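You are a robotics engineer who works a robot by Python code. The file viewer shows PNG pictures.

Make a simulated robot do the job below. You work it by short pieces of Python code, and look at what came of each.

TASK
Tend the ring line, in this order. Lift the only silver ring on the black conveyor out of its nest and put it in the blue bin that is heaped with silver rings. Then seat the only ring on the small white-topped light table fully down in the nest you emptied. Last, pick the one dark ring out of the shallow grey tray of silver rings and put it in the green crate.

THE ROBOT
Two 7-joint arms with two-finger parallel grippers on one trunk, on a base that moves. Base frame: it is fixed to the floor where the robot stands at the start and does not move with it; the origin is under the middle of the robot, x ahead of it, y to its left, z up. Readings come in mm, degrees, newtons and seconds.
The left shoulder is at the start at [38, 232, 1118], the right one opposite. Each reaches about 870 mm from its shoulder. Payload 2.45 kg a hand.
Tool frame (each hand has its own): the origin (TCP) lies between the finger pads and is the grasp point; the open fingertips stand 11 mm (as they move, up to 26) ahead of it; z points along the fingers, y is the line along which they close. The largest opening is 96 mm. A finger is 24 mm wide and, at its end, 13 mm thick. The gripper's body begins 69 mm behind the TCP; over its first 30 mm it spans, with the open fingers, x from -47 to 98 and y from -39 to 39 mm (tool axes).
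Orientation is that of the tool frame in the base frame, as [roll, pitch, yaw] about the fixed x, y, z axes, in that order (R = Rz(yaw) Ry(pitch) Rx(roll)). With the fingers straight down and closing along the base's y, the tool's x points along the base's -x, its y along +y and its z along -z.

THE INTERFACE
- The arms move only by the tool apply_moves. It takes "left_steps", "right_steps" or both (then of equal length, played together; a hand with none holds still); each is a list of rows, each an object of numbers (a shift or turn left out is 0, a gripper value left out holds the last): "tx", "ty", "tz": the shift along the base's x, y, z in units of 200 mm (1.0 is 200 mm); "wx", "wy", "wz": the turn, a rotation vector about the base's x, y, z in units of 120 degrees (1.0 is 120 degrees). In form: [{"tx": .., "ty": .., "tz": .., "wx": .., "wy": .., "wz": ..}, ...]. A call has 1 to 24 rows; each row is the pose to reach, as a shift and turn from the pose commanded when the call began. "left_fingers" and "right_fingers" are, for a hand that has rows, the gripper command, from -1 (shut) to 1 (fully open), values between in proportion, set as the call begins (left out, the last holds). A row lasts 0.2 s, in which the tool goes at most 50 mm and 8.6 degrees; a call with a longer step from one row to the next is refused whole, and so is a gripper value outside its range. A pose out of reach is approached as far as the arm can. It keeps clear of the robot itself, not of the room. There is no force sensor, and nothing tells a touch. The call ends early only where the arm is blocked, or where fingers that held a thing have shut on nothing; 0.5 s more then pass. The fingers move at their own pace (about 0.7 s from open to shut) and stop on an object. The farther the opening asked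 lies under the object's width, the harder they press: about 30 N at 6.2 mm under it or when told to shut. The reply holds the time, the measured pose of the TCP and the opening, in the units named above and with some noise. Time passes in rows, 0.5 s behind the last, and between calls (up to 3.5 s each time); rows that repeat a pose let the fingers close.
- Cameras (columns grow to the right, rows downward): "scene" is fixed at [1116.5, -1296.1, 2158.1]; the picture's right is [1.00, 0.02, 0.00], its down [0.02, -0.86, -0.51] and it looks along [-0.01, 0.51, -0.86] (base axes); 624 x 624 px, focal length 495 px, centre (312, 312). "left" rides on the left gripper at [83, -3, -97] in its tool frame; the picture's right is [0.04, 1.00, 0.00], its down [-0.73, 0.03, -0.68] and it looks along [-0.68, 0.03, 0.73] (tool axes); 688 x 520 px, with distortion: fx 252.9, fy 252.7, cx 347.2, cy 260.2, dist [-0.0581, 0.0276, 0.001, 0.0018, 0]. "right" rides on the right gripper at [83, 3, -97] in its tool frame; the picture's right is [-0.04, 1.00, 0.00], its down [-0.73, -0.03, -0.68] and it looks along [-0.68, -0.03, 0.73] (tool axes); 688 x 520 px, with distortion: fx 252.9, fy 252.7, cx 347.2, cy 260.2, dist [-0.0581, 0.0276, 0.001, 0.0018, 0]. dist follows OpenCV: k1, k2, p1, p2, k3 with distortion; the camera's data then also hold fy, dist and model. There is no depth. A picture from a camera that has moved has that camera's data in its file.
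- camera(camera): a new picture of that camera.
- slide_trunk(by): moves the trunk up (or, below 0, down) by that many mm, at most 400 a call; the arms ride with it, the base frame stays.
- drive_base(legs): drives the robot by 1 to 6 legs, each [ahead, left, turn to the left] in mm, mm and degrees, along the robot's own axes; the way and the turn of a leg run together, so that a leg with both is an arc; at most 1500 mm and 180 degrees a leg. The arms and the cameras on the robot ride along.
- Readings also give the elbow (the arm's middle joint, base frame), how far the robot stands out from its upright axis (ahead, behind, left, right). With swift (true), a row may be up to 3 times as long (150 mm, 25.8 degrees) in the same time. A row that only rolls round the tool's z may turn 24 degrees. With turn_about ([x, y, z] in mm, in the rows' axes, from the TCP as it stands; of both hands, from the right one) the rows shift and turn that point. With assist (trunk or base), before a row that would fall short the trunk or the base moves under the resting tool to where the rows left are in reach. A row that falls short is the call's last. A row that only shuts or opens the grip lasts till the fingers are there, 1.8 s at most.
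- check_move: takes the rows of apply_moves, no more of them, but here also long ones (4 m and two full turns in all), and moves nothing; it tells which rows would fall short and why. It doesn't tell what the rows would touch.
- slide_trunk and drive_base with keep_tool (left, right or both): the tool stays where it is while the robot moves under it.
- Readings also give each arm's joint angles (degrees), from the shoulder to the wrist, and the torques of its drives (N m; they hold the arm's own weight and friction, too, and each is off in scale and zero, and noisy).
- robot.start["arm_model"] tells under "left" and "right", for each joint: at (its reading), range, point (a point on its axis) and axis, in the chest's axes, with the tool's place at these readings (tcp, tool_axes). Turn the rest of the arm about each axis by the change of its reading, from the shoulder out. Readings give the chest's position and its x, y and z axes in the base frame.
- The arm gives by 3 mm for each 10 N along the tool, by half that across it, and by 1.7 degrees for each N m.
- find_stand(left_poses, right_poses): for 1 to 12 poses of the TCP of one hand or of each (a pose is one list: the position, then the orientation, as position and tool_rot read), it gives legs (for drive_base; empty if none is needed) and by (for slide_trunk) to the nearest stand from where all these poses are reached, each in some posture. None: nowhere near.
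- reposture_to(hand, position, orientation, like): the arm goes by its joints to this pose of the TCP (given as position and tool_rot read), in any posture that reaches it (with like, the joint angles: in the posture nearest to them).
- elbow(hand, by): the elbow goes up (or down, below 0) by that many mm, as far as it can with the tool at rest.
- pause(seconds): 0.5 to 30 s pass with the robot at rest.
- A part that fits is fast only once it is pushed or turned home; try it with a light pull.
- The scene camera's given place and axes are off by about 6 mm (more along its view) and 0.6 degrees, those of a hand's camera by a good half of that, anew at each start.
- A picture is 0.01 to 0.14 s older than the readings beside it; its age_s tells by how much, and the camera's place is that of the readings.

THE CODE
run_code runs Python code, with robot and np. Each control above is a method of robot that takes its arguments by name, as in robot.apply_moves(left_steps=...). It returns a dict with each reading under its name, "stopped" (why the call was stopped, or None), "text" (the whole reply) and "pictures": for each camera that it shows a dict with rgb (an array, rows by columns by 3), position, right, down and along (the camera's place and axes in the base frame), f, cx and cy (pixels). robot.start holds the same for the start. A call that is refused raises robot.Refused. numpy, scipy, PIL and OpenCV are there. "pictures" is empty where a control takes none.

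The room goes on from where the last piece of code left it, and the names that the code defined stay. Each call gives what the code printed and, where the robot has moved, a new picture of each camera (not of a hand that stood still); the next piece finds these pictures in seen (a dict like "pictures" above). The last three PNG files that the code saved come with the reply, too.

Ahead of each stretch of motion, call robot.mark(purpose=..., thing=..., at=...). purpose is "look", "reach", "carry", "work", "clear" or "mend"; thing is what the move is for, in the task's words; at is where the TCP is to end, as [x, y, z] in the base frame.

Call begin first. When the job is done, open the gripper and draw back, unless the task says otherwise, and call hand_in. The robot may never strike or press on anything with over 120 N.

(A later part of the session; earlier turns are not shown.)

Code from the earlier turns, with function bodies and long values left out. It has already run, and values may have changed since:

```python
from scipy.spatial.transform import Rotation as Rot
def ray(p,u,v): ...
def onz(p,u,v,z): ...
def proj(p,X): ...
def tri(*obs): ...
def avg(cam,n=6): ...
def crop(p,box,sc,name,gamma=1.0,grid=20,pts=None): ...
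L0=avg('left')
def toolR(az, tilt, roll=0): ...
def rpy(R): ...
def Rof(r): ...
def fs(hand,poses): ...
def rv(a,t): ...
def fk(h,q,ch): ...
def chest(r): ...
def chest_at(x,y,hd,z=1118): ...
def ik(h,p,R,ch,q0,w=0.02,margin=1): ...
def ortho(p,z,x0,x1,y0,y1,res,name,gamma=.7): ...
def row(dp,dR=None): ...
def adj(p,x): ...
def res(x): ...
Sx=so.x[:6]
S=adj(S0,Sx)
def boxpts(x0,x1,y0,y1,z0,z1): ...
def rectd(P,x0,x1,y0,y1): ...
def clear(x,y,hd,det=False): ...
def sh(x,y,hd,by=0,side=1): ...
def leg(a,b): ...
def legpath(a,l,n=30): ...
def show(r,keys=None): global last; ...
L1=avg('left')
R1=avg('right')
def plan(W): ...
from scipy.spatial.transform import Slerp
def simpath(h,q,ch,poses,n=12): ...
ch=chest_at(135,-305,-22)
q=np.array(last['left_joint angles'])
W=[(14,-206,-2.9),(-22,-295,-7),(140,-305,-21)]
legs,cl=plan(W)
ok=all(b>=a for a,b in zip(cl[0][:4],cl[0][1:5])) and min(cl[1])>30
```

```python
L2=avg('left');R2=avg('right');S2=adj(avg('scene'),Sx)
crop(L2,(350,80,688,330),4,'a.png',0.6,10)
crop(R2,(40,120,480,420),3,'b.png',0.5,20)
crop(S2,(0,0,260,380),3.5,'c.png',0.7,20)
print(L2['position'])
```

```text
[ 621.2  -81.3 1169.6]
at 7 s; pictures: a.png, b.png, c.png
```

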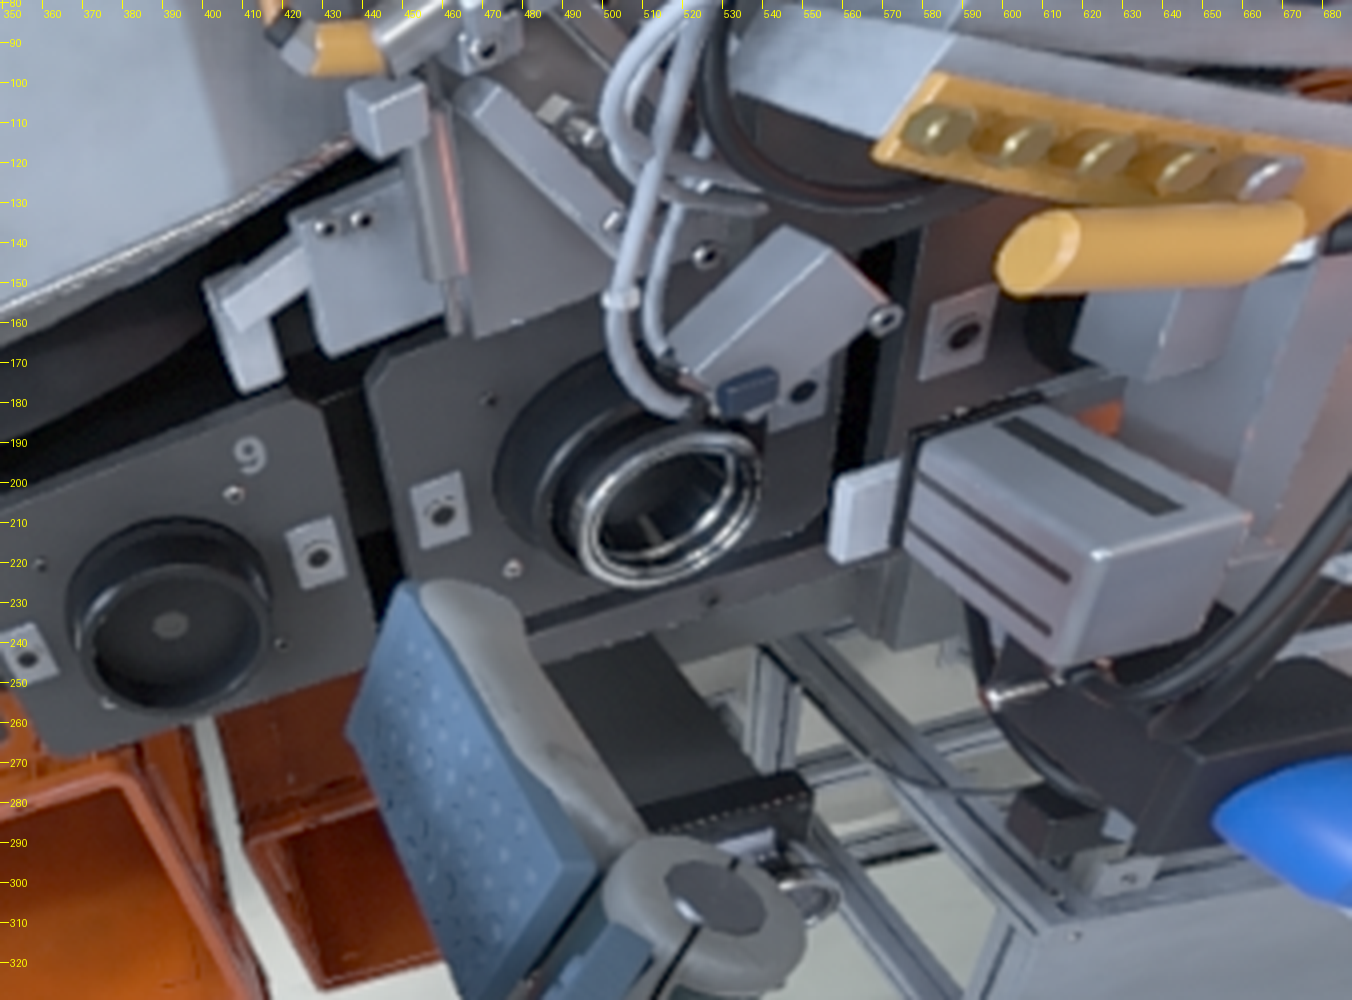

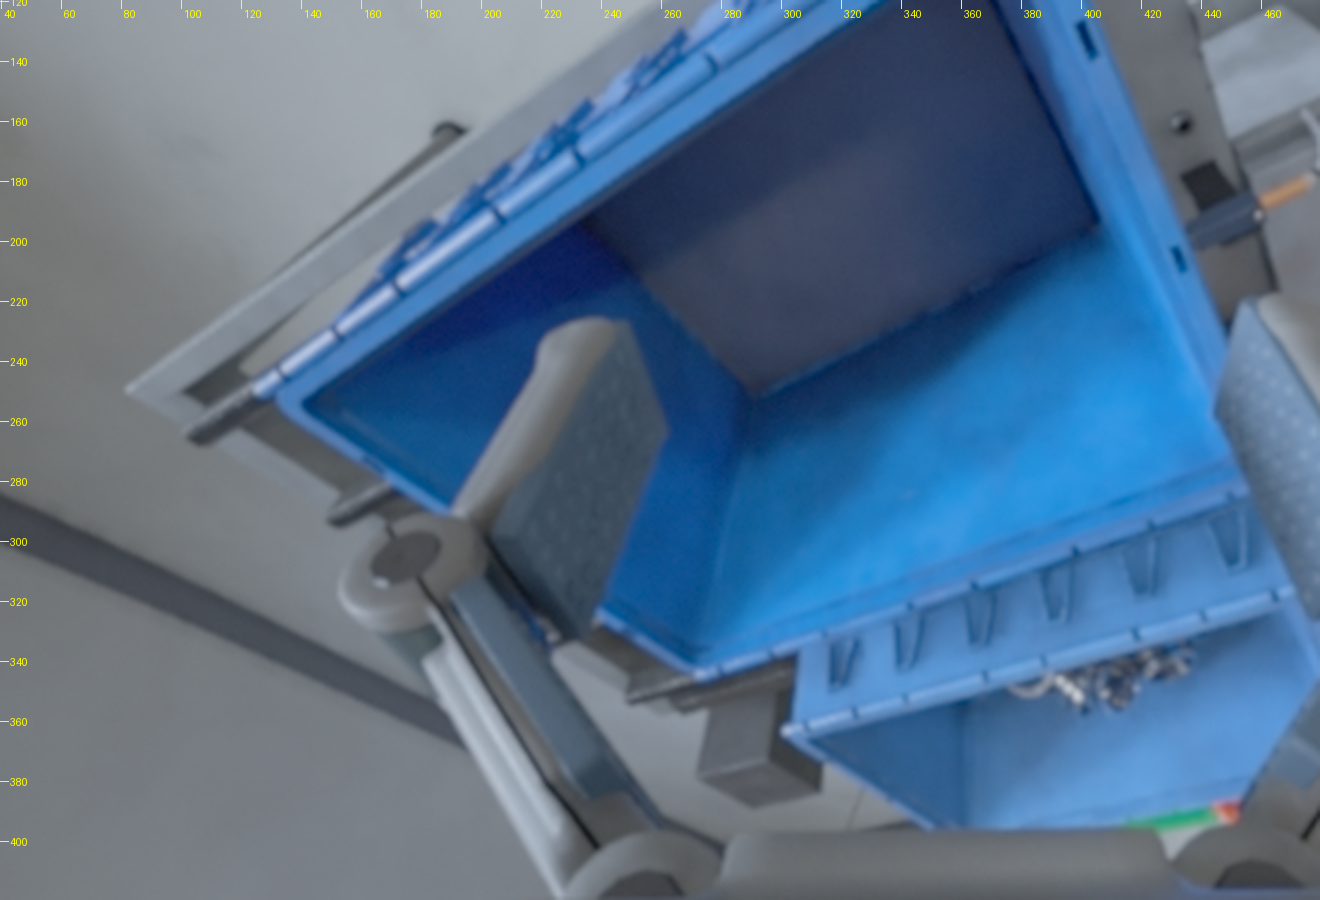

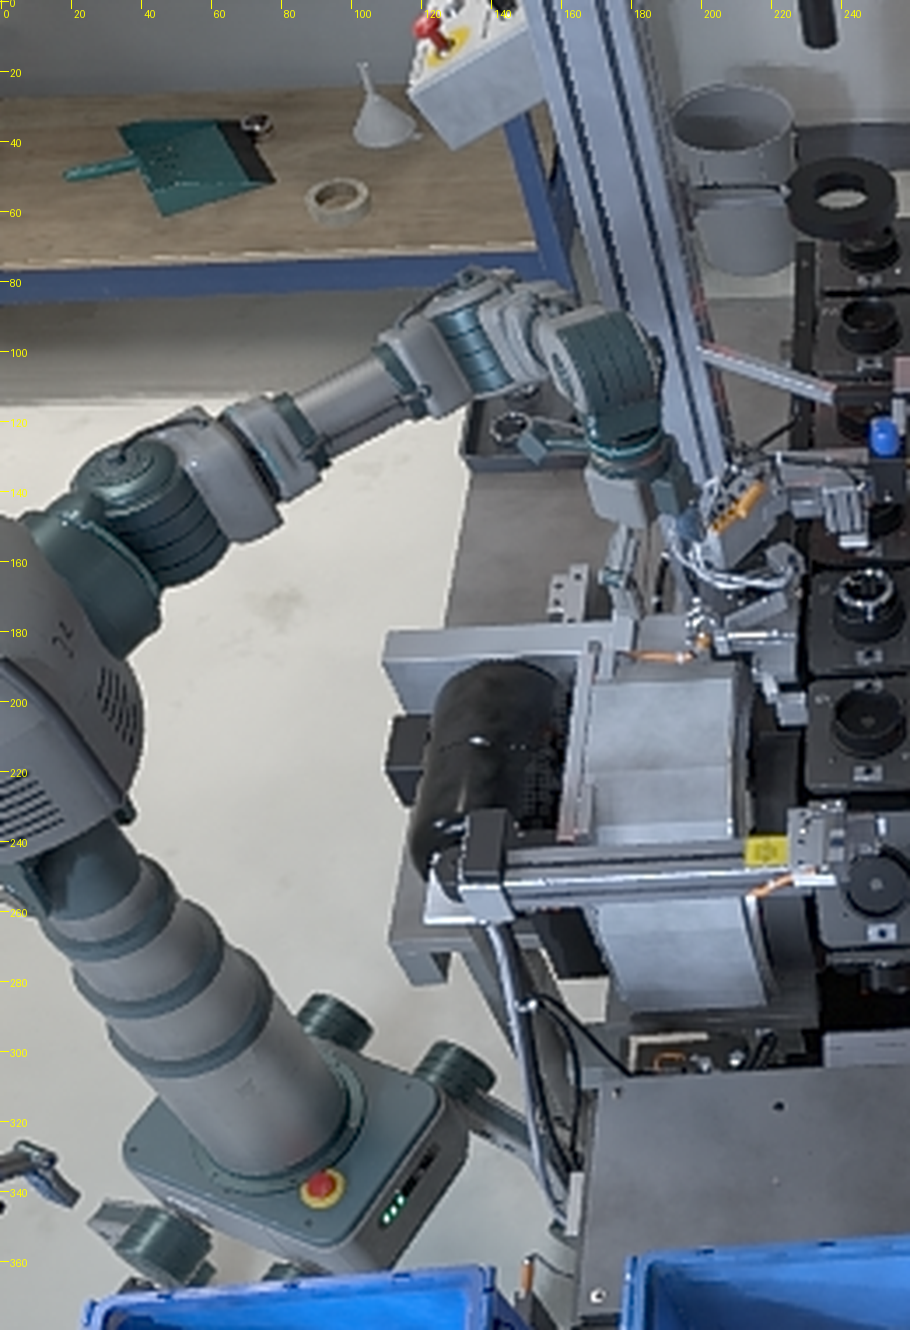

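```python
T={'ring':((S,246.7,167.3),(L2,516,207),(R1,678,326)),
'tag5a':((S,247.5,186.5),(L2,460,208)),
'tag6b':((S,247.5,195),(L2,429,218.7),(L1,259,317.5)),
'tag6a':((S,247.5,219.7),(L2,356.5,244)),
'nest6 floor':((S,247.3,205.3),(L2,392,235.5),(L1,233,322)),
'cyl top corner':((L1,316.5,368.5),(L2,623,217.5),(L0,173,372)),
'cyl top corner2':((S,246,143),(L2,614,246)),
'cyl low':((S,237,151),(L2,578,193)),
'cyl foot a':((S,239,154),(L2,559,199)),
'cyl foot b':((S,247,154),(L2,558,219)),
'sensor':((S,225.5,159),(L2,536,176.5)),
'sensor corner':((S,222,155),(L2,570,159)),
'tie':((S,217,166),(L2,504,154)),
'block':((S,228.5,200),(L2,418,173)),
'rod':((S,226,181),(L2,463,161)),
'blackblock':((S,248,131),(L2,648,268)),
'lt ring':((S,341,158.8),(L2,550,303)),
'lt corner':((S,326,162),(L2,552,278)),
'back crate nl':((S,381,238),(L2,410,290)),
'railend':((R2,249,351),(R1,117,329)),
'railmotor':((R2,272,378),(R1,144,360)),
'railmotor2':((R2,291,388),(R1,163,374)),
'heapa':((R2,383,348),(R1,249,345)),
'heapb':((R2,412,350),(R1,273,353)),
'beam end':((L2,285,305),(S,241,231)),
}
for k,v in T.items(): print(k,*tri(*v))
print([onz(R2,82,249,z).round() for z in(500,550)],onz(R2,189,163,0).round(),onz(R2,40,283,0).round(),onz(R2,185,355,0).round())
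print([onz(L2,u,v,530).round() for u,v in((410,290),(429,326))])
def circ(c,r,n=40):
    a=np.linspace(0,2*np.pi,n,endpoint=False);return np.stack([c[0]+r*np.cos(a),c[1]+r*np.sin(a),np.full(n,c[2])],1)
ortho(L2,893,780,910,0,130,.2,'a.png',.6)
ortho(L2,875,790,920,-150,-20,.2,'b.png',.5)
```

```text
ring [844.5  65.9 892.2] [2.6, 3.1, 2.3]
tag5a [849.    9.8 853.4] [2.9, 2.9]
tag6b [852.6 -36.  857.2] [2.2, 2.7, 1.4]
tag6a [ 864.3 -149.9  854.8] [2.3, 2.3]
nest6 floor [858.7 -93.1 865.1] [1.9, 2.2, 0.8]
cyl top corner [803.8 102.7 991. ] [0.5, 0.5, 0.7]
cyl top corner2 [847.1 108.2 976. ] [10.5, 10.5]
cyl low [810.7 103.1 933.9] [2.9, 2.9]
cyl foot a [818.1  91.9 928.3] [1.3, 1.3]
cyl foot b [846.5  95.8 927.1] [2.6, 2.6]
sensor [775.5  57.5 936.7] [2.6, 2.6]
sensor corner [761.9  78.  940.6] [6.0, 6.0]
tie [747.4  30.8 927.7] [2.2, 2.2]
block [784.7 -38.9 835.1] [5.0, 5.0]
rod [772.   12.5 872.3] [0.1, 0.1]
blackblock [ 855.8  122.6 1007. ] [3.8, 3.8]
lt ring [1189.1  202.8  821.5] [5.9, 5.9]
lt corner [1131.6  209.3  797.8] [5.6, 5.6]
back crate nl [1335.8  -67.1  620.7] [35.1, 35.1]
railend [ 1020.2 -1525.7   706.2] [4.3, 4.3]
railmotor [ 1255.8 -1577.1   714.2] [0.6, 0.6]
railmotor2 [ 1301.8 -1493.5   756.2] [1.5, 1.5]
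heapa [ 940.  -946.5  843.9] [3.2, 3.2]
heapb [ 932.4 -866.9  872.7] [1.4, 1.4]
beam end [ 868.4 -267.7  940. ] [7.5, 7.5]
[array([  440., -1919.,   500.]), array([  429., -1837.,   550.])] [  413. -1666.     0.] [  628. -3345.     0.] [ 1858. -3263.     0.]
[array([1404.,  -90.,  530.]), array([1683.,  -48.,  530.])]
at 7 s; pictures: a.png, b.png
```

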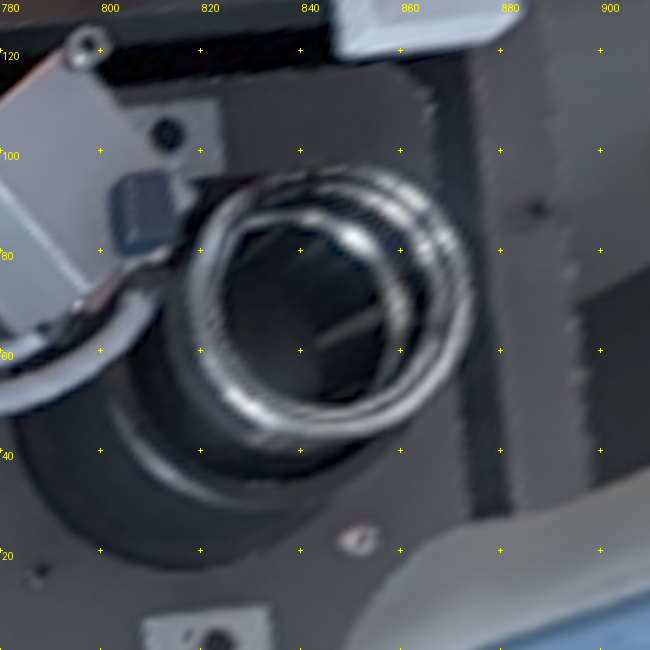

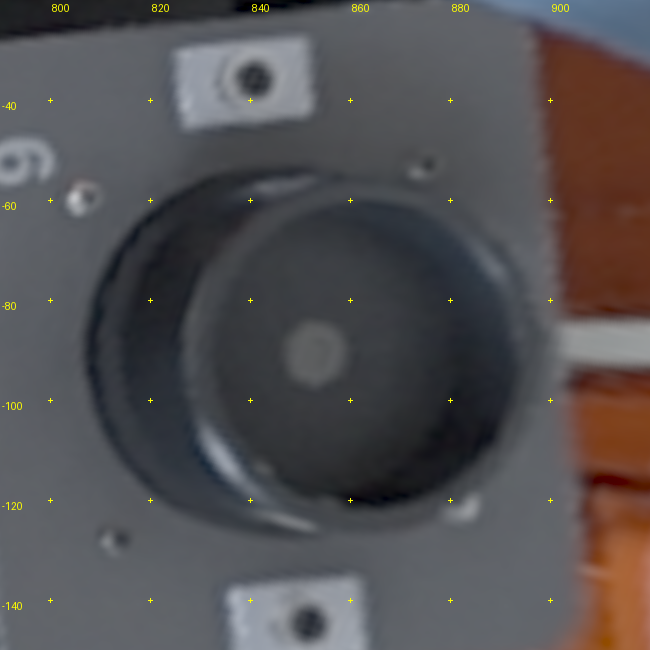

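```python
from scipy.interpolate import PchipInterpolator
def pose(h,r=None):
    r=r or last;return np.array(r[h+'_position'],float),Rof(r[h+'_tool_rot'])
def path(h,wps,v=40,w=7,start=None,nmin=2,n=None):
    p0,R0_=start or pose(h);Ps=[p0]+[np.array(p,float) for p,_ in wps];Rs=[R0_]
    for _,R in wps: Rs.append(Rs[-1] if R is None else R)
    d=[max(np.linalg.norm(b-a)/v,np.degrees(Rot.from_matrix(B@A.T).magnitude())/w,1e-3) for a,b,A,B in zip(Ps,Ps[1:],Rs,Rs[1:])]
    t=np.r_[0,np.cumsum(d)];f=PchipInterpolator(t,np.array(Ps));sl=Slerp(t,Rot.from_matrix(Rs))
    N=n or max(nmin,int(np.ceil(t[-1]))+1)
    while True:
        wt=np.ones(N)
        if N>2: wt[0]=.55;wt[-1]=.45
        s_=np.minimum(np.cumsum(wt)/wt.sum()*t[-1],t[-1]);P=f(s_);R=sl(s_).as_matrix()
        if np.linalg.norm(np.diff(np.vstack([p0,P]),axis=0),axis=1).max()<49 or n: break
        N+=1
    return [row(p-p0,r_@R0_.T) for p,r_ in zip(P,R)]
def fing(mm): return float(np.clip(mm/96*2-1,-1,1))
def go(h,wps,op=None,v=40,w=7,check=True,**kw):
    rows=path(h,wps,v,w,**kw)
    if check:
        t=robot.check_move(**{h+'_steps':rows})['text'];print(len(rows),'rows:',t)
        if 'would fall short' in t: return None
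    a={h+'_steps':rows}
    if op is not None:a[h+'_fingers']=fing(op)
    r=robot.apply_moves(**a);show(r);return r
robot.mark(purpose='reach',thing='silver ring on the black conveyor',at=[845,67,900])
Rg=toolR(112,33,180);G=np.array([845,66,902.])
go('left',[(G-Rg[:,2]*105,Rg)],op=74)
```

```text
10 rows: every row is in reach
time: 9.8
left_position: [866.3, 13.0, 992.0]
left_tool_rot: [179.9, -32.8, 112.3]
left_opening: 74.5
left_joint angles: [107.7, 37.5, -115.2, 34.3, 83.2, -107.8, -56.2]
left_joint torques: [21.85, -2.68, 3.87, -1.91, -0.52, -0.54, -0.04]
left_elbow: [592.0, -29.9, 1166.5]
right_position: [369.8, -810.3, 1101.2]
right_tool_rot: [-180.0, -0.1, 158.8]
right_opening: 96.0
right_joint angles: [-14.7, 115.2, 37.8, 109.0, -62.4, 96.2, -146.9]
right_joint torques: [10.23, 7.75, 4.69, -3.1, 0.04, -0.14, 0.09]
right_elbow: [55.3, -850.3, 1262.1]
left joints allow a turn about the tool's z of: [110.0, -230.0]
trunk travel left (down, up): [-286.0, 280.0]
robot x, y, heading: [137.9, -305.0, -21.2]
stands out: [692.0, 312.0, 610.0, 614.0]
chest position: [158.5, -315.4, 1117.6]
chest axes: [[0.9292, -0.3578, -0.0926], [0.3593, 0.9332, 0.0001], [0.0864, -0.0333, 0.9957]]
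at 10 s; pictures: scene, left
```

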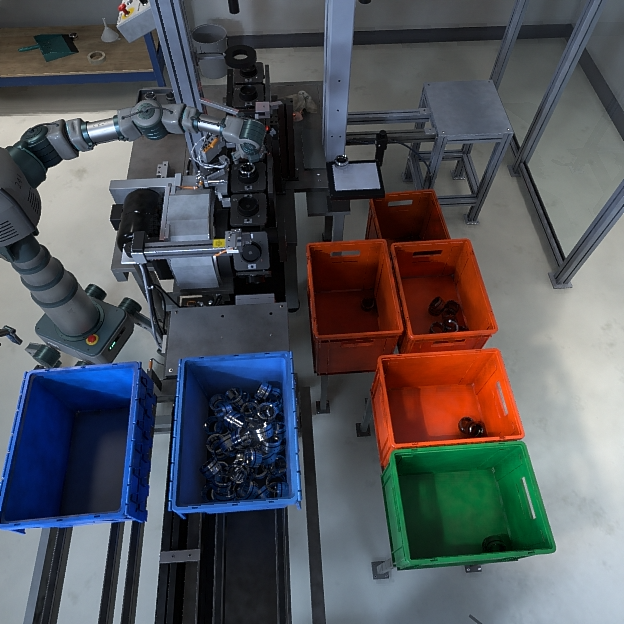

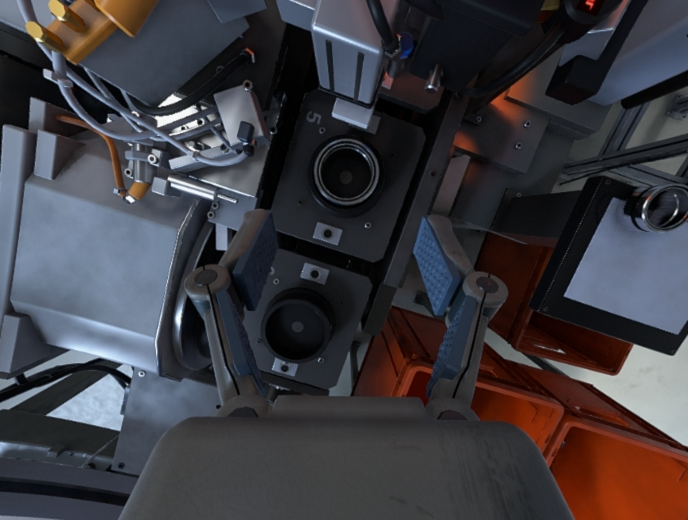

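```python
L3=avg('left')
crop(L3,(200,0,480,380),3.5,'a.png',0.6,10)
ortho(L3,893,780,910,0,130,.2,'b.png',.6)
crop(L3,(500,140,688,380),5,'c.png',0.7,10)
T={'ring':((L2,516,207),(L3,345.5,171)),
'tag5a':((L3,327.5,234),(L2,460,208)),
'tag6b':((L3,315.3,273.5),(L2,429,218.7)),
'nest6 floor':((L3,297.5,326.5),(L2,392,235.5)),
'sensor':((L3,246,132),(L2,536,176.5)),
'foot a':((L3,333,116),(L2,558,199)),
'foot b':((L3,367,127),(L2,557,218)),
'cyl':((L3,313,28),(L2,623,217.5)),
'cyl2':((L3,382,50),(L2,614,246)),
}
for k,v in T.items(): print(k,*tri(*v))
print(L3['position'])
```

```text
ring [842.1  66.6 895.1] [1.0, 1.0]
tag5a [848.4   8.7 859.1] [2.0, 2.0]
tag6b [853.3 -35.  858.4] [1.8, 1.8]
nest6 floor [858.3 -92.5 869.2] [2.0, 2.0]
sensor [774.   55.4 942.2] [1.4, 1.4]
foot a [820.1  92.5 926.7] [0.8, 0.8]
foot b [845.4  95.2 928.7] [0.9, 0.9]
cyl [806.9 104.3 988.5] [1.0, 1.0]
cyl2 [840.4 108.2 989.8] [0.5, 0.5]
[ 854.6   29.8 1119.3]
at 10 s; pictures: a.png, b.png, c.png
```

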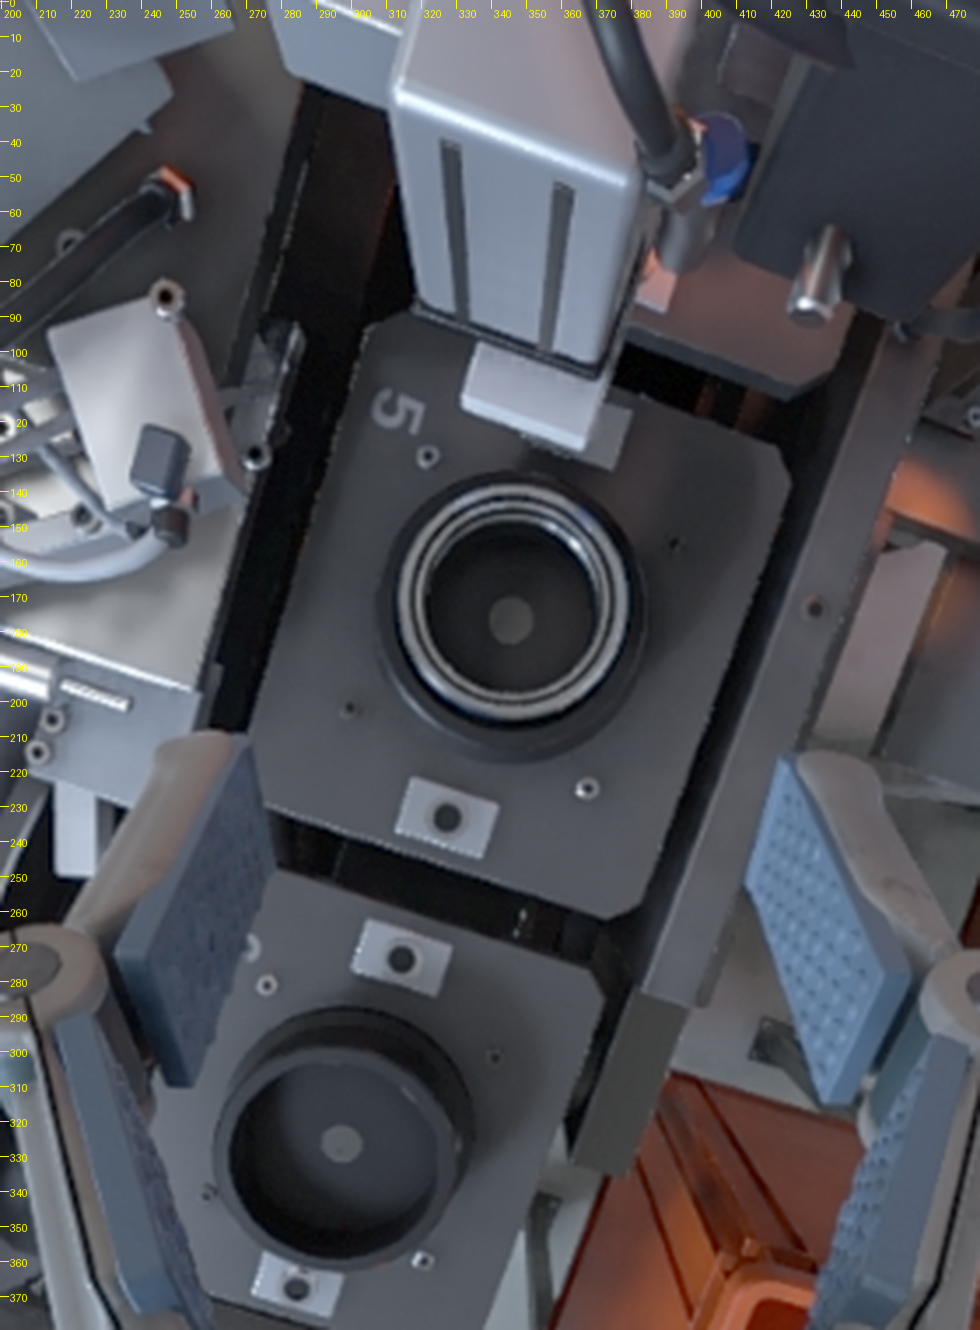

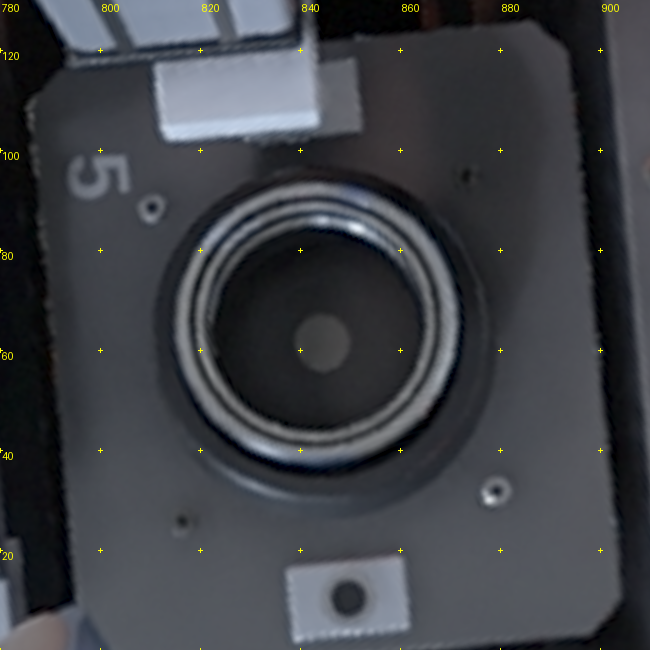

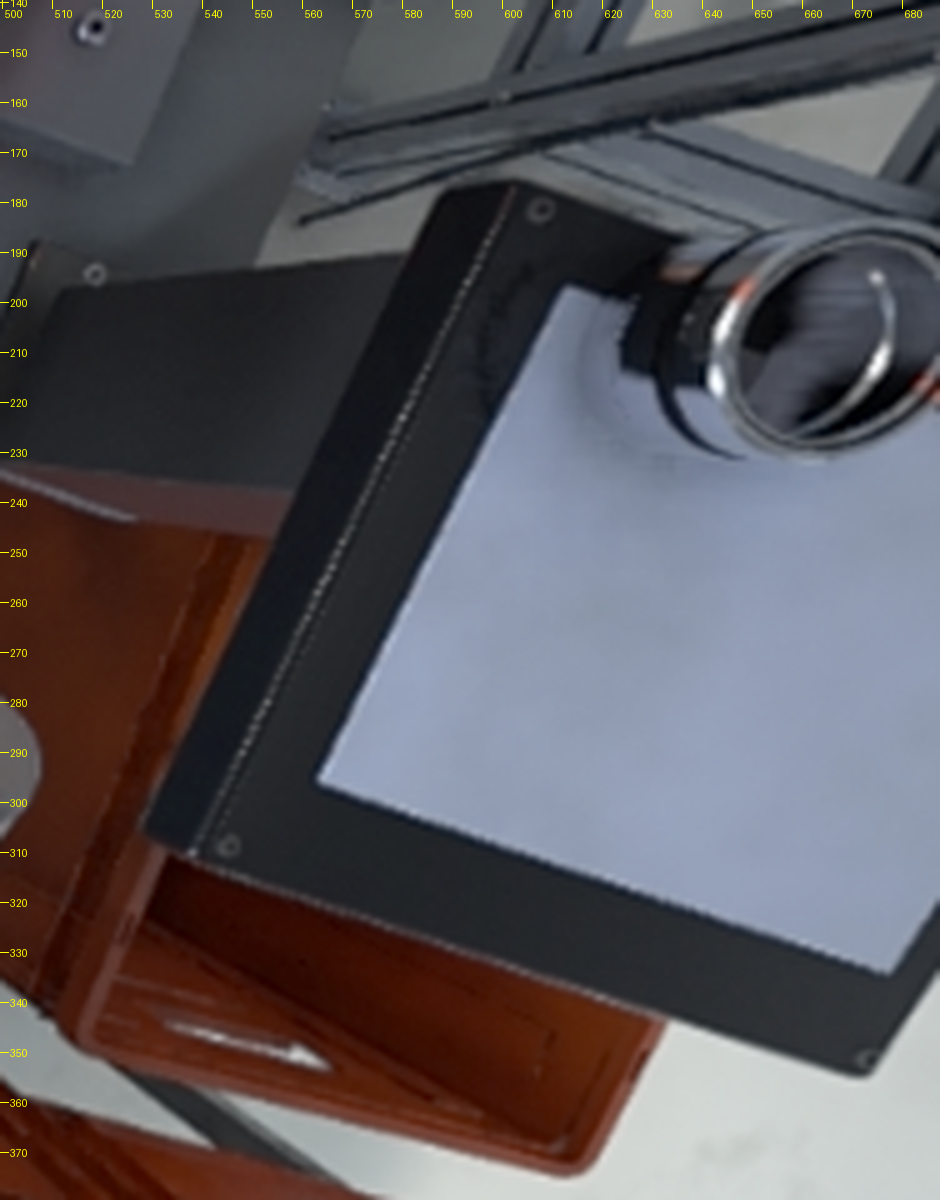

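```python
def intool(p,h,r=None):
    t,R=pose(h,r);q=dict(p);q['position']=R.T@(p['position']-t)
    for k in('right','down','along'):q[k]=R.T@p[k]
    return q
Lt=intool(L3,'left');print(Lt['position'],Lt['along'],Lt['right'])
def ony(p,u,v,y):
    o,d=ray(p,u,v); return o+d*(y-o[1])/d[1]
Lt['position']=np.array([83,-3,-97.])
for u,v in((267,209),(275.5,247),(235,272),(251.5,309)): print(ony(Lt,u,v,-37.2).round(1))
for u,v in((422,216),(412,254),(451,278),(435,314)): print(ony(Lt,u,v,37.2).round(1))
ps=[robot.camera(camera='left')['pictures']['left']['position'] for _ in range(4)];print(ps)
```

```text
[ 85.75663238  -4.28221936 -96.18670698] [-0.67933848  0.02742151  0.73336001] [4.07319915e-02 9.99167244e-01 5.12389991e-04]
[ 20.9 -37.2   2.8]
[ -3.1 -37.2   4.4]
[ 23.4 -37.2 -40. ]
[  1.  -37.2 -38.2]
[15.2 37.2 10.5]
[-9.3 37.2  9.5]
[ 18.1  37.2 -34.7]
[ -3.3  37.2 -35.3]
[array([ 854.6,   29.8, 1119.3]), array([ 854.6,   29.8, 1119.3]), array([ 854.6,   29.8, 1119.3]), array([ 854.6,   29.8, 1119.3])]
at 10 s; pictures: none, as the robot has not moved
```

```python
a=proj(L2,[861,-90.5,875]);print(tri((L2,*a),(L3,296.5,330)))
a=proj(L2,[846,69.5,893]);b=proj(L3,[843.3,65.5,893]);print(tri((L2,*a),(L3,*b)))
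print(tri((L3,563,295.5),(S,334.7,190),(R1,566,352.5)),tri((L3,677,334),(S,380,188),(R1,549.5,374.5)),tri((L3,668,207),(S,341,158.8),(L1,361.5,373)))
ortho(L3,879,790,920,-150,-20,.2,'a.png',.5)
```

```text
(array([858.8, -91.7, 879.4]), [1.7, 1.7])
(array([843. ,  66. , 897.1]), [1.3, 1.3])
(array([1168.3,   55.3,  798.9]), [6.6, 4.0, 3.1]) (array([1337. ,   71.4,  802. ]), [6.7, 6.1, 3.5]) (array([1189.9,  191. ,  832.1]), [4.2, 6.2, 2.1])
at 10 s; pictures: a.png
```

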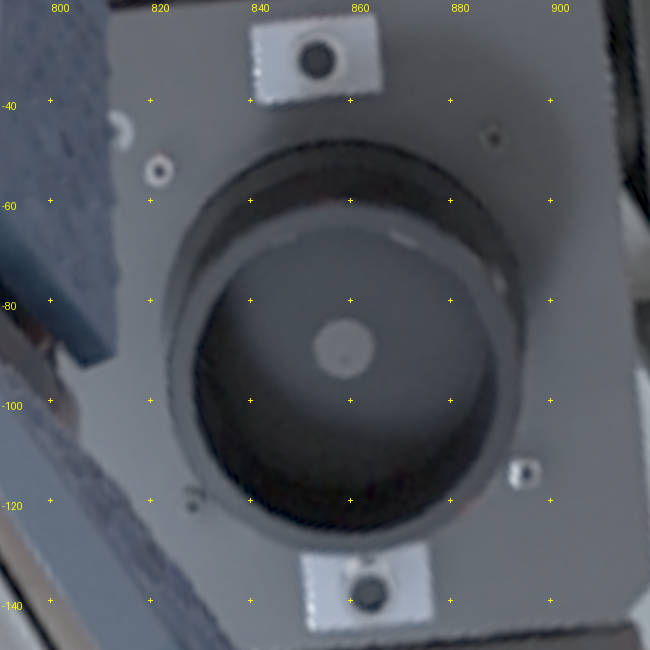

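```python
p,_=pose('left');G=p+[-20.7,47.2,-86.5]
robot.mark(purpose='reach',thing='silver ring on the black conveyor',at=G.round().tolist())
go('left',[(G,None)],v=28)
L4=avg('left',3);crop(L4,(200,60,500,360),3.5,'a.png',0.6,10)
```

```text
5 rows: every row is in reach
time: 11.8
left_position: [844.5, 60.9, 906.4]
left_tool_rot: [179.9, -33.0, 111.9]
left_opening: 74.5
left_joint angles: [101.7, 48.0, -113.7, 47.3, 81.0, -100.6, -50.0]
left_joint torques: [18.71, -2.4, 5.56, -1.97, -0.5, -0.5, -0.02]
left_elbow: [576.1, 24.9, 1136.9]
right_position: [370.0, -809.9, 1101.3]
right_tool_rot: [-180.0, -0.1, 158.8]
right_opening: 96.0
right_joint angles: [-14.7, 115.3, 37.8, 109.0, -62.4, 96.1, -146.9]
right_joint torques: [10.48, 7.7, 4.64, -3.07, 0.02, -0.12, 0.09]
right_elbow: [55.3, -848.2, 1261.5]
left joints allow a turn about the tool's z of: [120.0, -220.0]
trunk travel left (down, up): [-286.0, 280.0]
robot x, y, heading: [137.9, -305.0, -21.2]
stands out: [654.0, 312.0, 646.0, 614.0]
chest position: [158.5, -315.0, 1117.6]
chest axes: [[0.9292, -0.3577, -0.0925], [0.3592, 0.9332, -0.0003], [0.0864, -0.0329, 0.9957]]
at 12 s; pictures: scene, left, a.png
```

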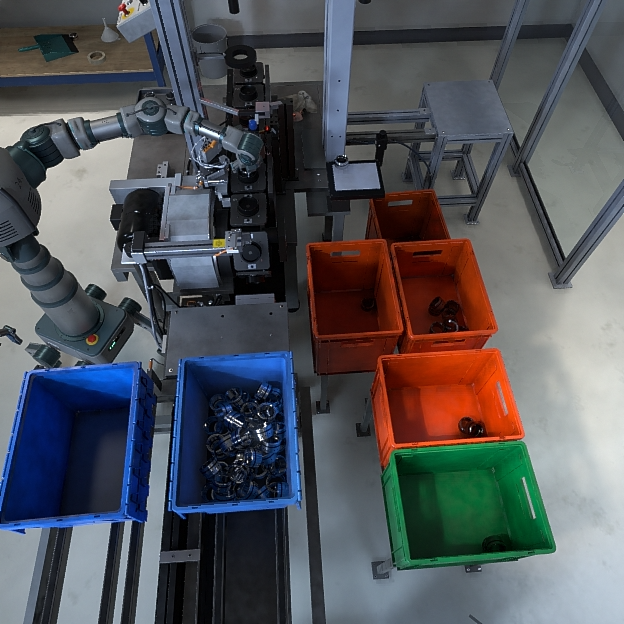

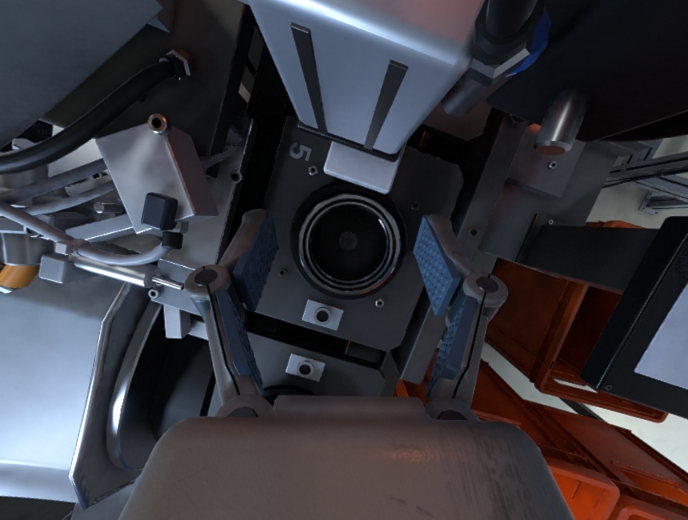

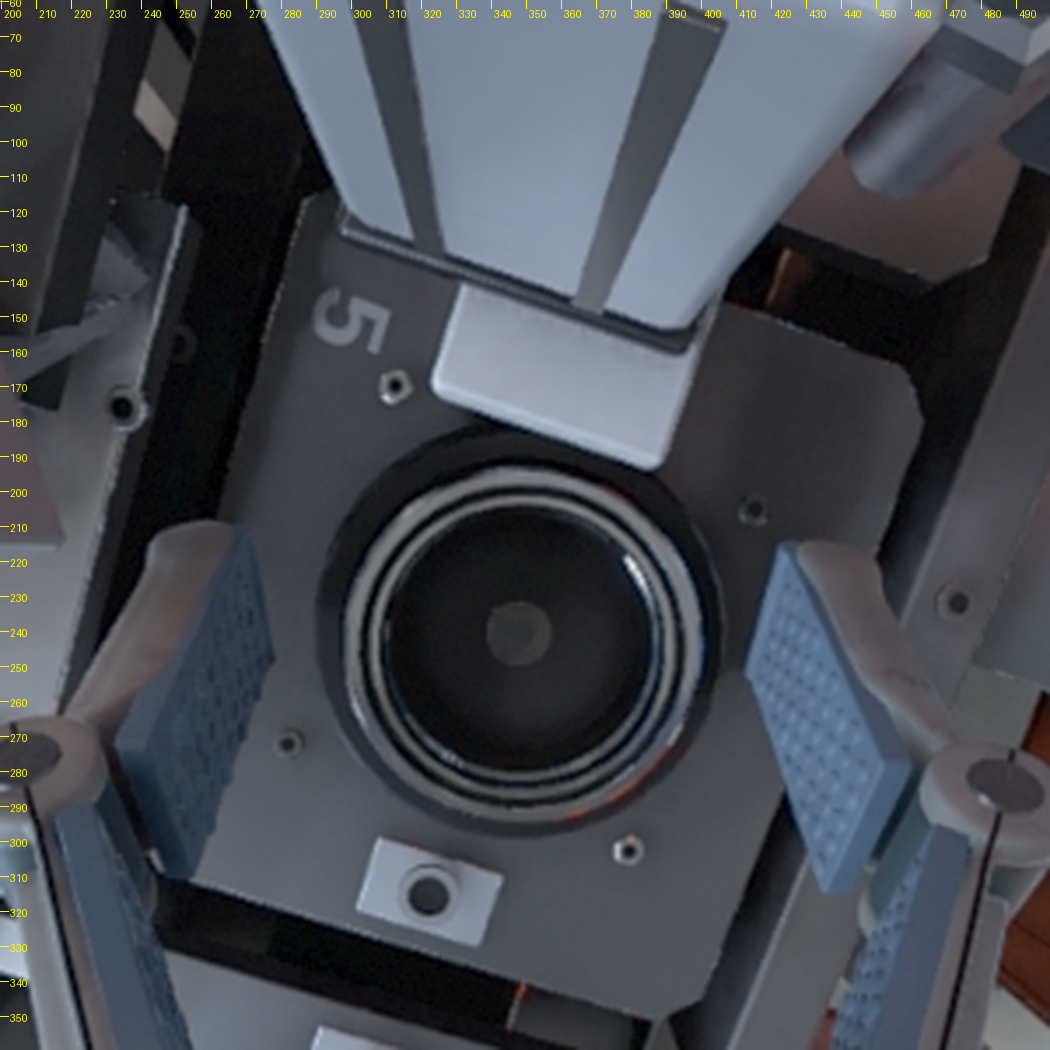

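```python
p,R=pose('left');d=R[:,1]*2.5+[0,0,-2]
r=robot.apply_moves(left_steps=[row(d),row(d)],left_fingers=-1);show(r)
L5=avg('left',3);crop(L5,(240,140,460,340),5,'a.png',0.6,10)
```

```text
time: 12.8
left_position: [846.1, 61.7, 905.7]
left_tool_rot: [-179.8, -33.0, 111.9]
left_opening: 54.1
left_joint angles: [101.1, 47.3, -113.6, 45.9, 81.1, -100.4, -50.8]
left_joint torques: [20.03, -0.83, 4.96, -1.0, -0.42, -0.6, -0.02]
left_elbow: [576.6, 23.8, 1129.4]
right_position: [370.0, -809.8, 1101.4]
right_tool_rot: [-180.0, -0.1, 158.8]
right_opening: 96.0
right_joint angles: [-14.7, 115.3, 37.8, 109.0, -62.4, 96.1, -146.9]
right_joint torques: [10.69, 7.26, 4.67, -3.05, 0.04, -0.1, 0.1]
right_elbow: [55.3, -848.2, 1261.5]
left joints allow a turn about the tool's z of: [120.0, -220.0]
trunk travel left (down, up): [-286.0, 280.0]
robot x, y, heading: [137.9, -305.0, -21.2]
stands out: [656.0, 312.0, 642.0, 614.0]
chest position: [158.6, -314.9, 1117.6]
chest axes: [[0.9292, -0.3578, -0.0926], [0.3593, 0.9332, -0.0003], [0.0865, -0.0329, 0.9957]]
at 13 s; pictures: scene, left, a.png
```

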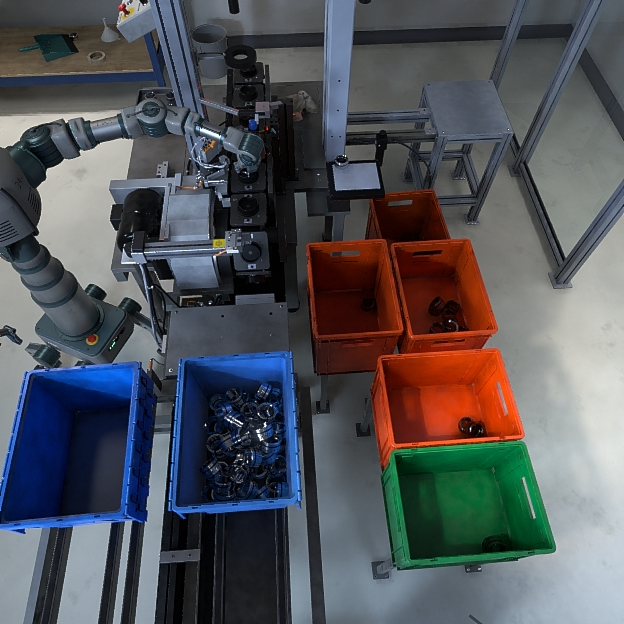

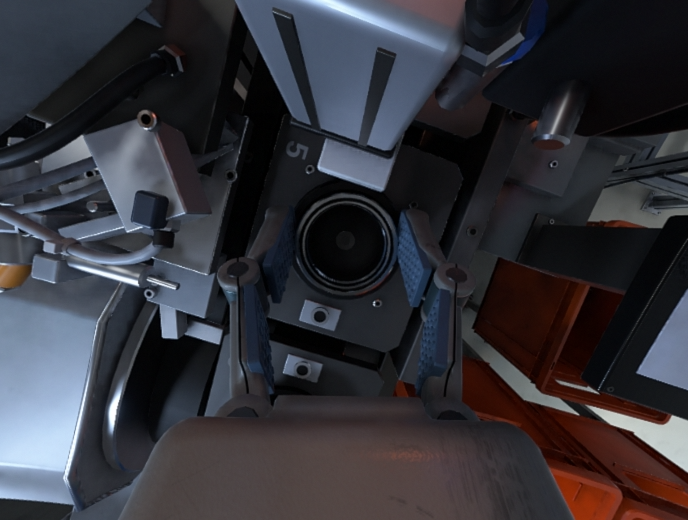

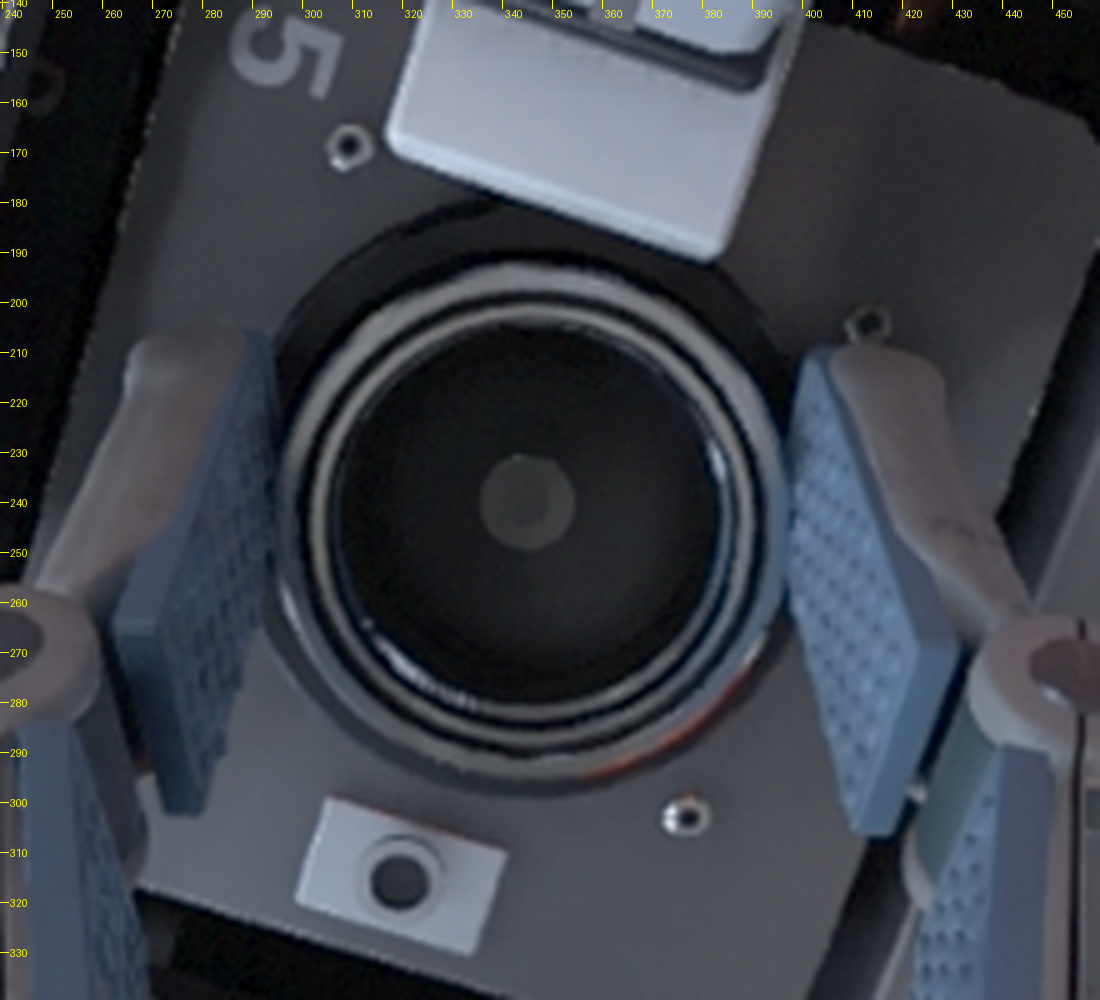

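```python
p,R=pose('left')
robot.mark(purpose='carry',thing='silver ring from the conveyor to the heaped blue bin',at=[860,-810,880])
pre=[row([0,0,6]),row([0,0,14]),row([0,-1,20]),row([3,-9,25])]
p1=p+[3,-9,25]
rest=path('left',[(p+[12,-45,55],None),([850,-95,1040],toolR(75,18,180))],start=(p1,R))
for q_ in rest:
    for k,x in zip(('tx','ty','tz'),(p1-p)/200): q_[k]+=float(x)
rows=pre+rest
t=robot.check_move(left_steps=rows)['text'];print(t)
if 'short' not in t: show(robot.apply_moves(left_steps=rows))
```

```text
every row is in reach
time: 15.7
left_position: [849.7, -94.5, 1038.5]
left_tool_rot: [179.7, -18.1, 75.1]
left_opening: 54.1
left_joint angles: [116.3, 46.6, -106.5, 66.5, 86.6, -101.8, -68.0]
left_joint torques: [20.28, -4.27, 7.94, -0.76, -0.39, -0.15, -0.05]
left_elbow: [566.1, 25.1, 1204.7]
right_position: [370.0, -810.3, 1101.1]
right_tool_rot: [-180.0, -0.1, 158.8]
right_opening: 96.0
right_joint angles: [-14.9, 115.2, 37.7, 109.1, -62.4, 96.0, -146.9]
right_joint torques: [10.65, 7.67, 4.69, -3.11, 0.04, -0.11, 0.09]
right_elbow: [55.3, -848.2, 1261.5]
left joints allow a turn about the tool's z of: [100.0, -240.0]
trunk travel left (down, up): [-286.0, 280.0]
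robot x, y, heading: [137.8, -305.0, -21.2]
stands out: [642.0, 312.0, 533.0, 614.0]
chest position: [158.3, -315.2, 1118.4]
chest axes: [[0.9293, -0.3578, -0.0917], [0.3593, 0.9332, 0.0001], [0.0855, -0.033, 0.9958]]
at 16 s; pictures: scene, left
```

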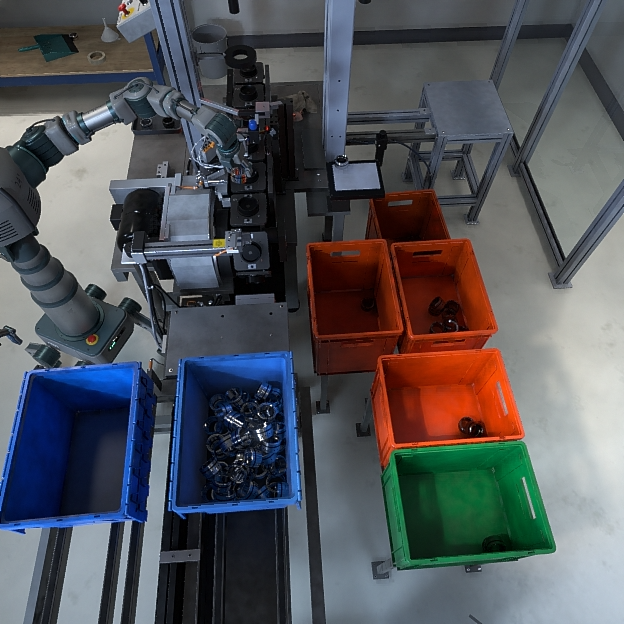

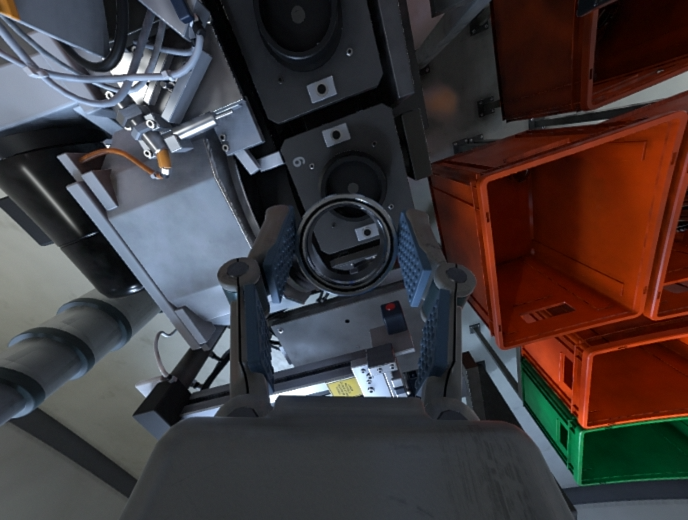

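```python
L6=avg('left',3)
cur=tuple(last['robot x, y, heading']);goal=(135,-575,-42)
best=[]
for x in range(30,130,10):
    for y in range(-460,-330,10):
        for h in range(-34,-18,3):
            l,c=plan([cur,(x,y,h),goal]);best.append((min(min(c[0]),min(c[1]),48),x,y,h))
b=sorted(best)[-1];print(b)
legs,cl=plan([cur,b[1:],goal]);print(legs,cl)
if b[0]>35:
    robot.mark(purpose='carry',thing='silver ring from the conveyor to the heaped blue bin',at=[860,-810,880])
    show(robot.drive_base(legs=legs))
```

```text
(45, 60, -390, -25)
[[-38.22046217068686, -108.72858142143791, -3.8000000000000007], [165.2552853844506, -113.28870057940915, -17.0]] [[51, 47, 45, 45, 47, 50, 53, 55, 58, 61, 65], [65, 51, 46, 50, 52, 49, 46, 50, 61, 65, 45]]
time: 18.7
left_position: [875.6, -633.4, 1039.1]
left_tool_rot: [179.7, -18.1, 54.3]
left_opening: 54.1
left_joint angles: [116.3, 46.5, -106.5, 66.5, 86.6, -101.9, -67.9]
left_joint torques: [20.08, -4.09, 7.75, -1.22, -0.43, -0.17, -0.11]
left_elbow: [654.9, -424.1, 1204.6]
right_position: [175.1, -1135.0, 1101.5]
right_tool_rot: [180.0, 0.0, 138.3]
right_opening: 96.0
right_joint angles: [-14.8, 115.2, 37.7, 109.1, -62.5, 96.0, -146.9]
right_joint torques: [10.63, 7.35, 4.72, -2.84, 0.02, -0.18, 0.11]
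right_elbow: [-134.4, -1055.2, 1263.1]
trunk travel left (down, up): [-287.0, 280.0]
robot x, y, heading: [139.0, -578.0, -41.8]
stands out: [641.0, 311.0, 533.0, 615.0]
chest position: [152.2, -594.5, 1119.4]
chest axes: [[0.743, -0.6631, -0.0913], [0.6659, 0.7461, 0.0005], [0.0678, -0.0611, 0.9958]]
at 19 s; pictures: scene, right, left
```

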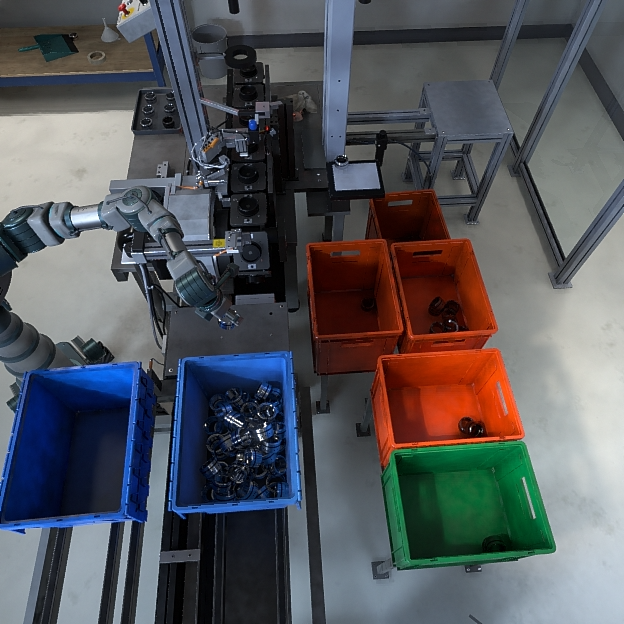

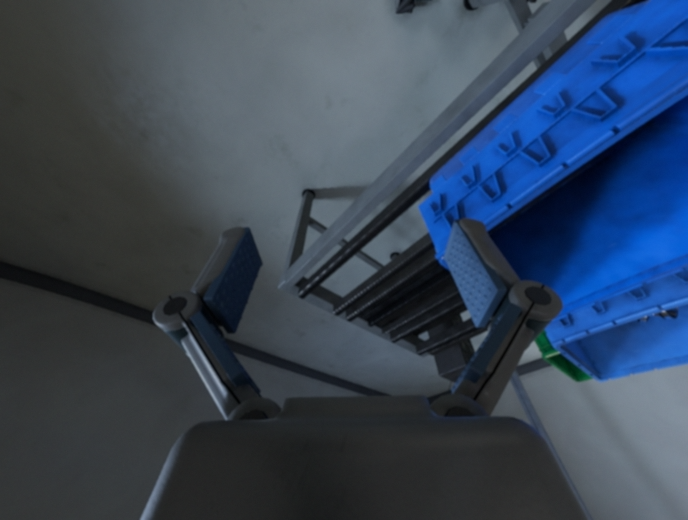

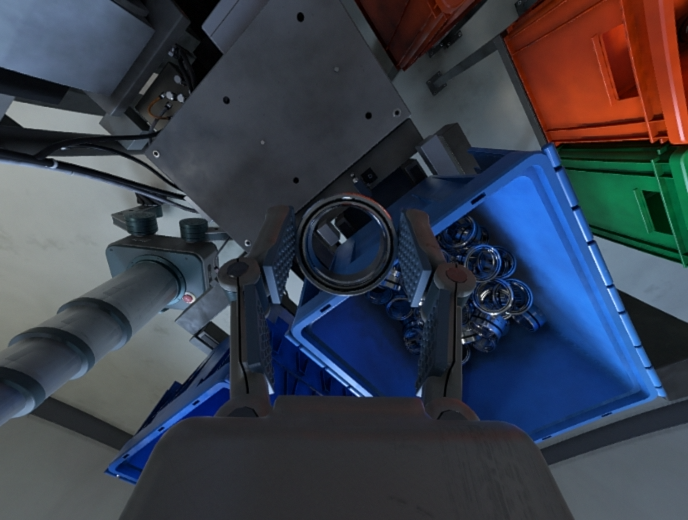

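```python
L7=avg('left',4);R7=avg('right',4);S7=adj(avg('scene',4),Sx)
go('left',[([890,-835,1005],toolR(10,15,180))])
L8=avg('left',4)
crop(L8,(150,80,560,420),3,'a.png',.6,20)
crop(L7,(360,190,560,370),5,'b.png',.6,10)
```

```text
8 rows: left hand would fall short: row 8 (row 8: the arm is stretched; short by 8.0 mm and 1.0 degrees; no clear posture reaches the last pose from here; it does with the base 100.0 mm ahead and 0.0 to the left; it does with the tool turned by [-8.0, -12.0, -3.0] degrees about the base axes; with assist the robot looks for a place from which the rows are in reach)
at 19 s; pictures: scene, a.png, b.png
```

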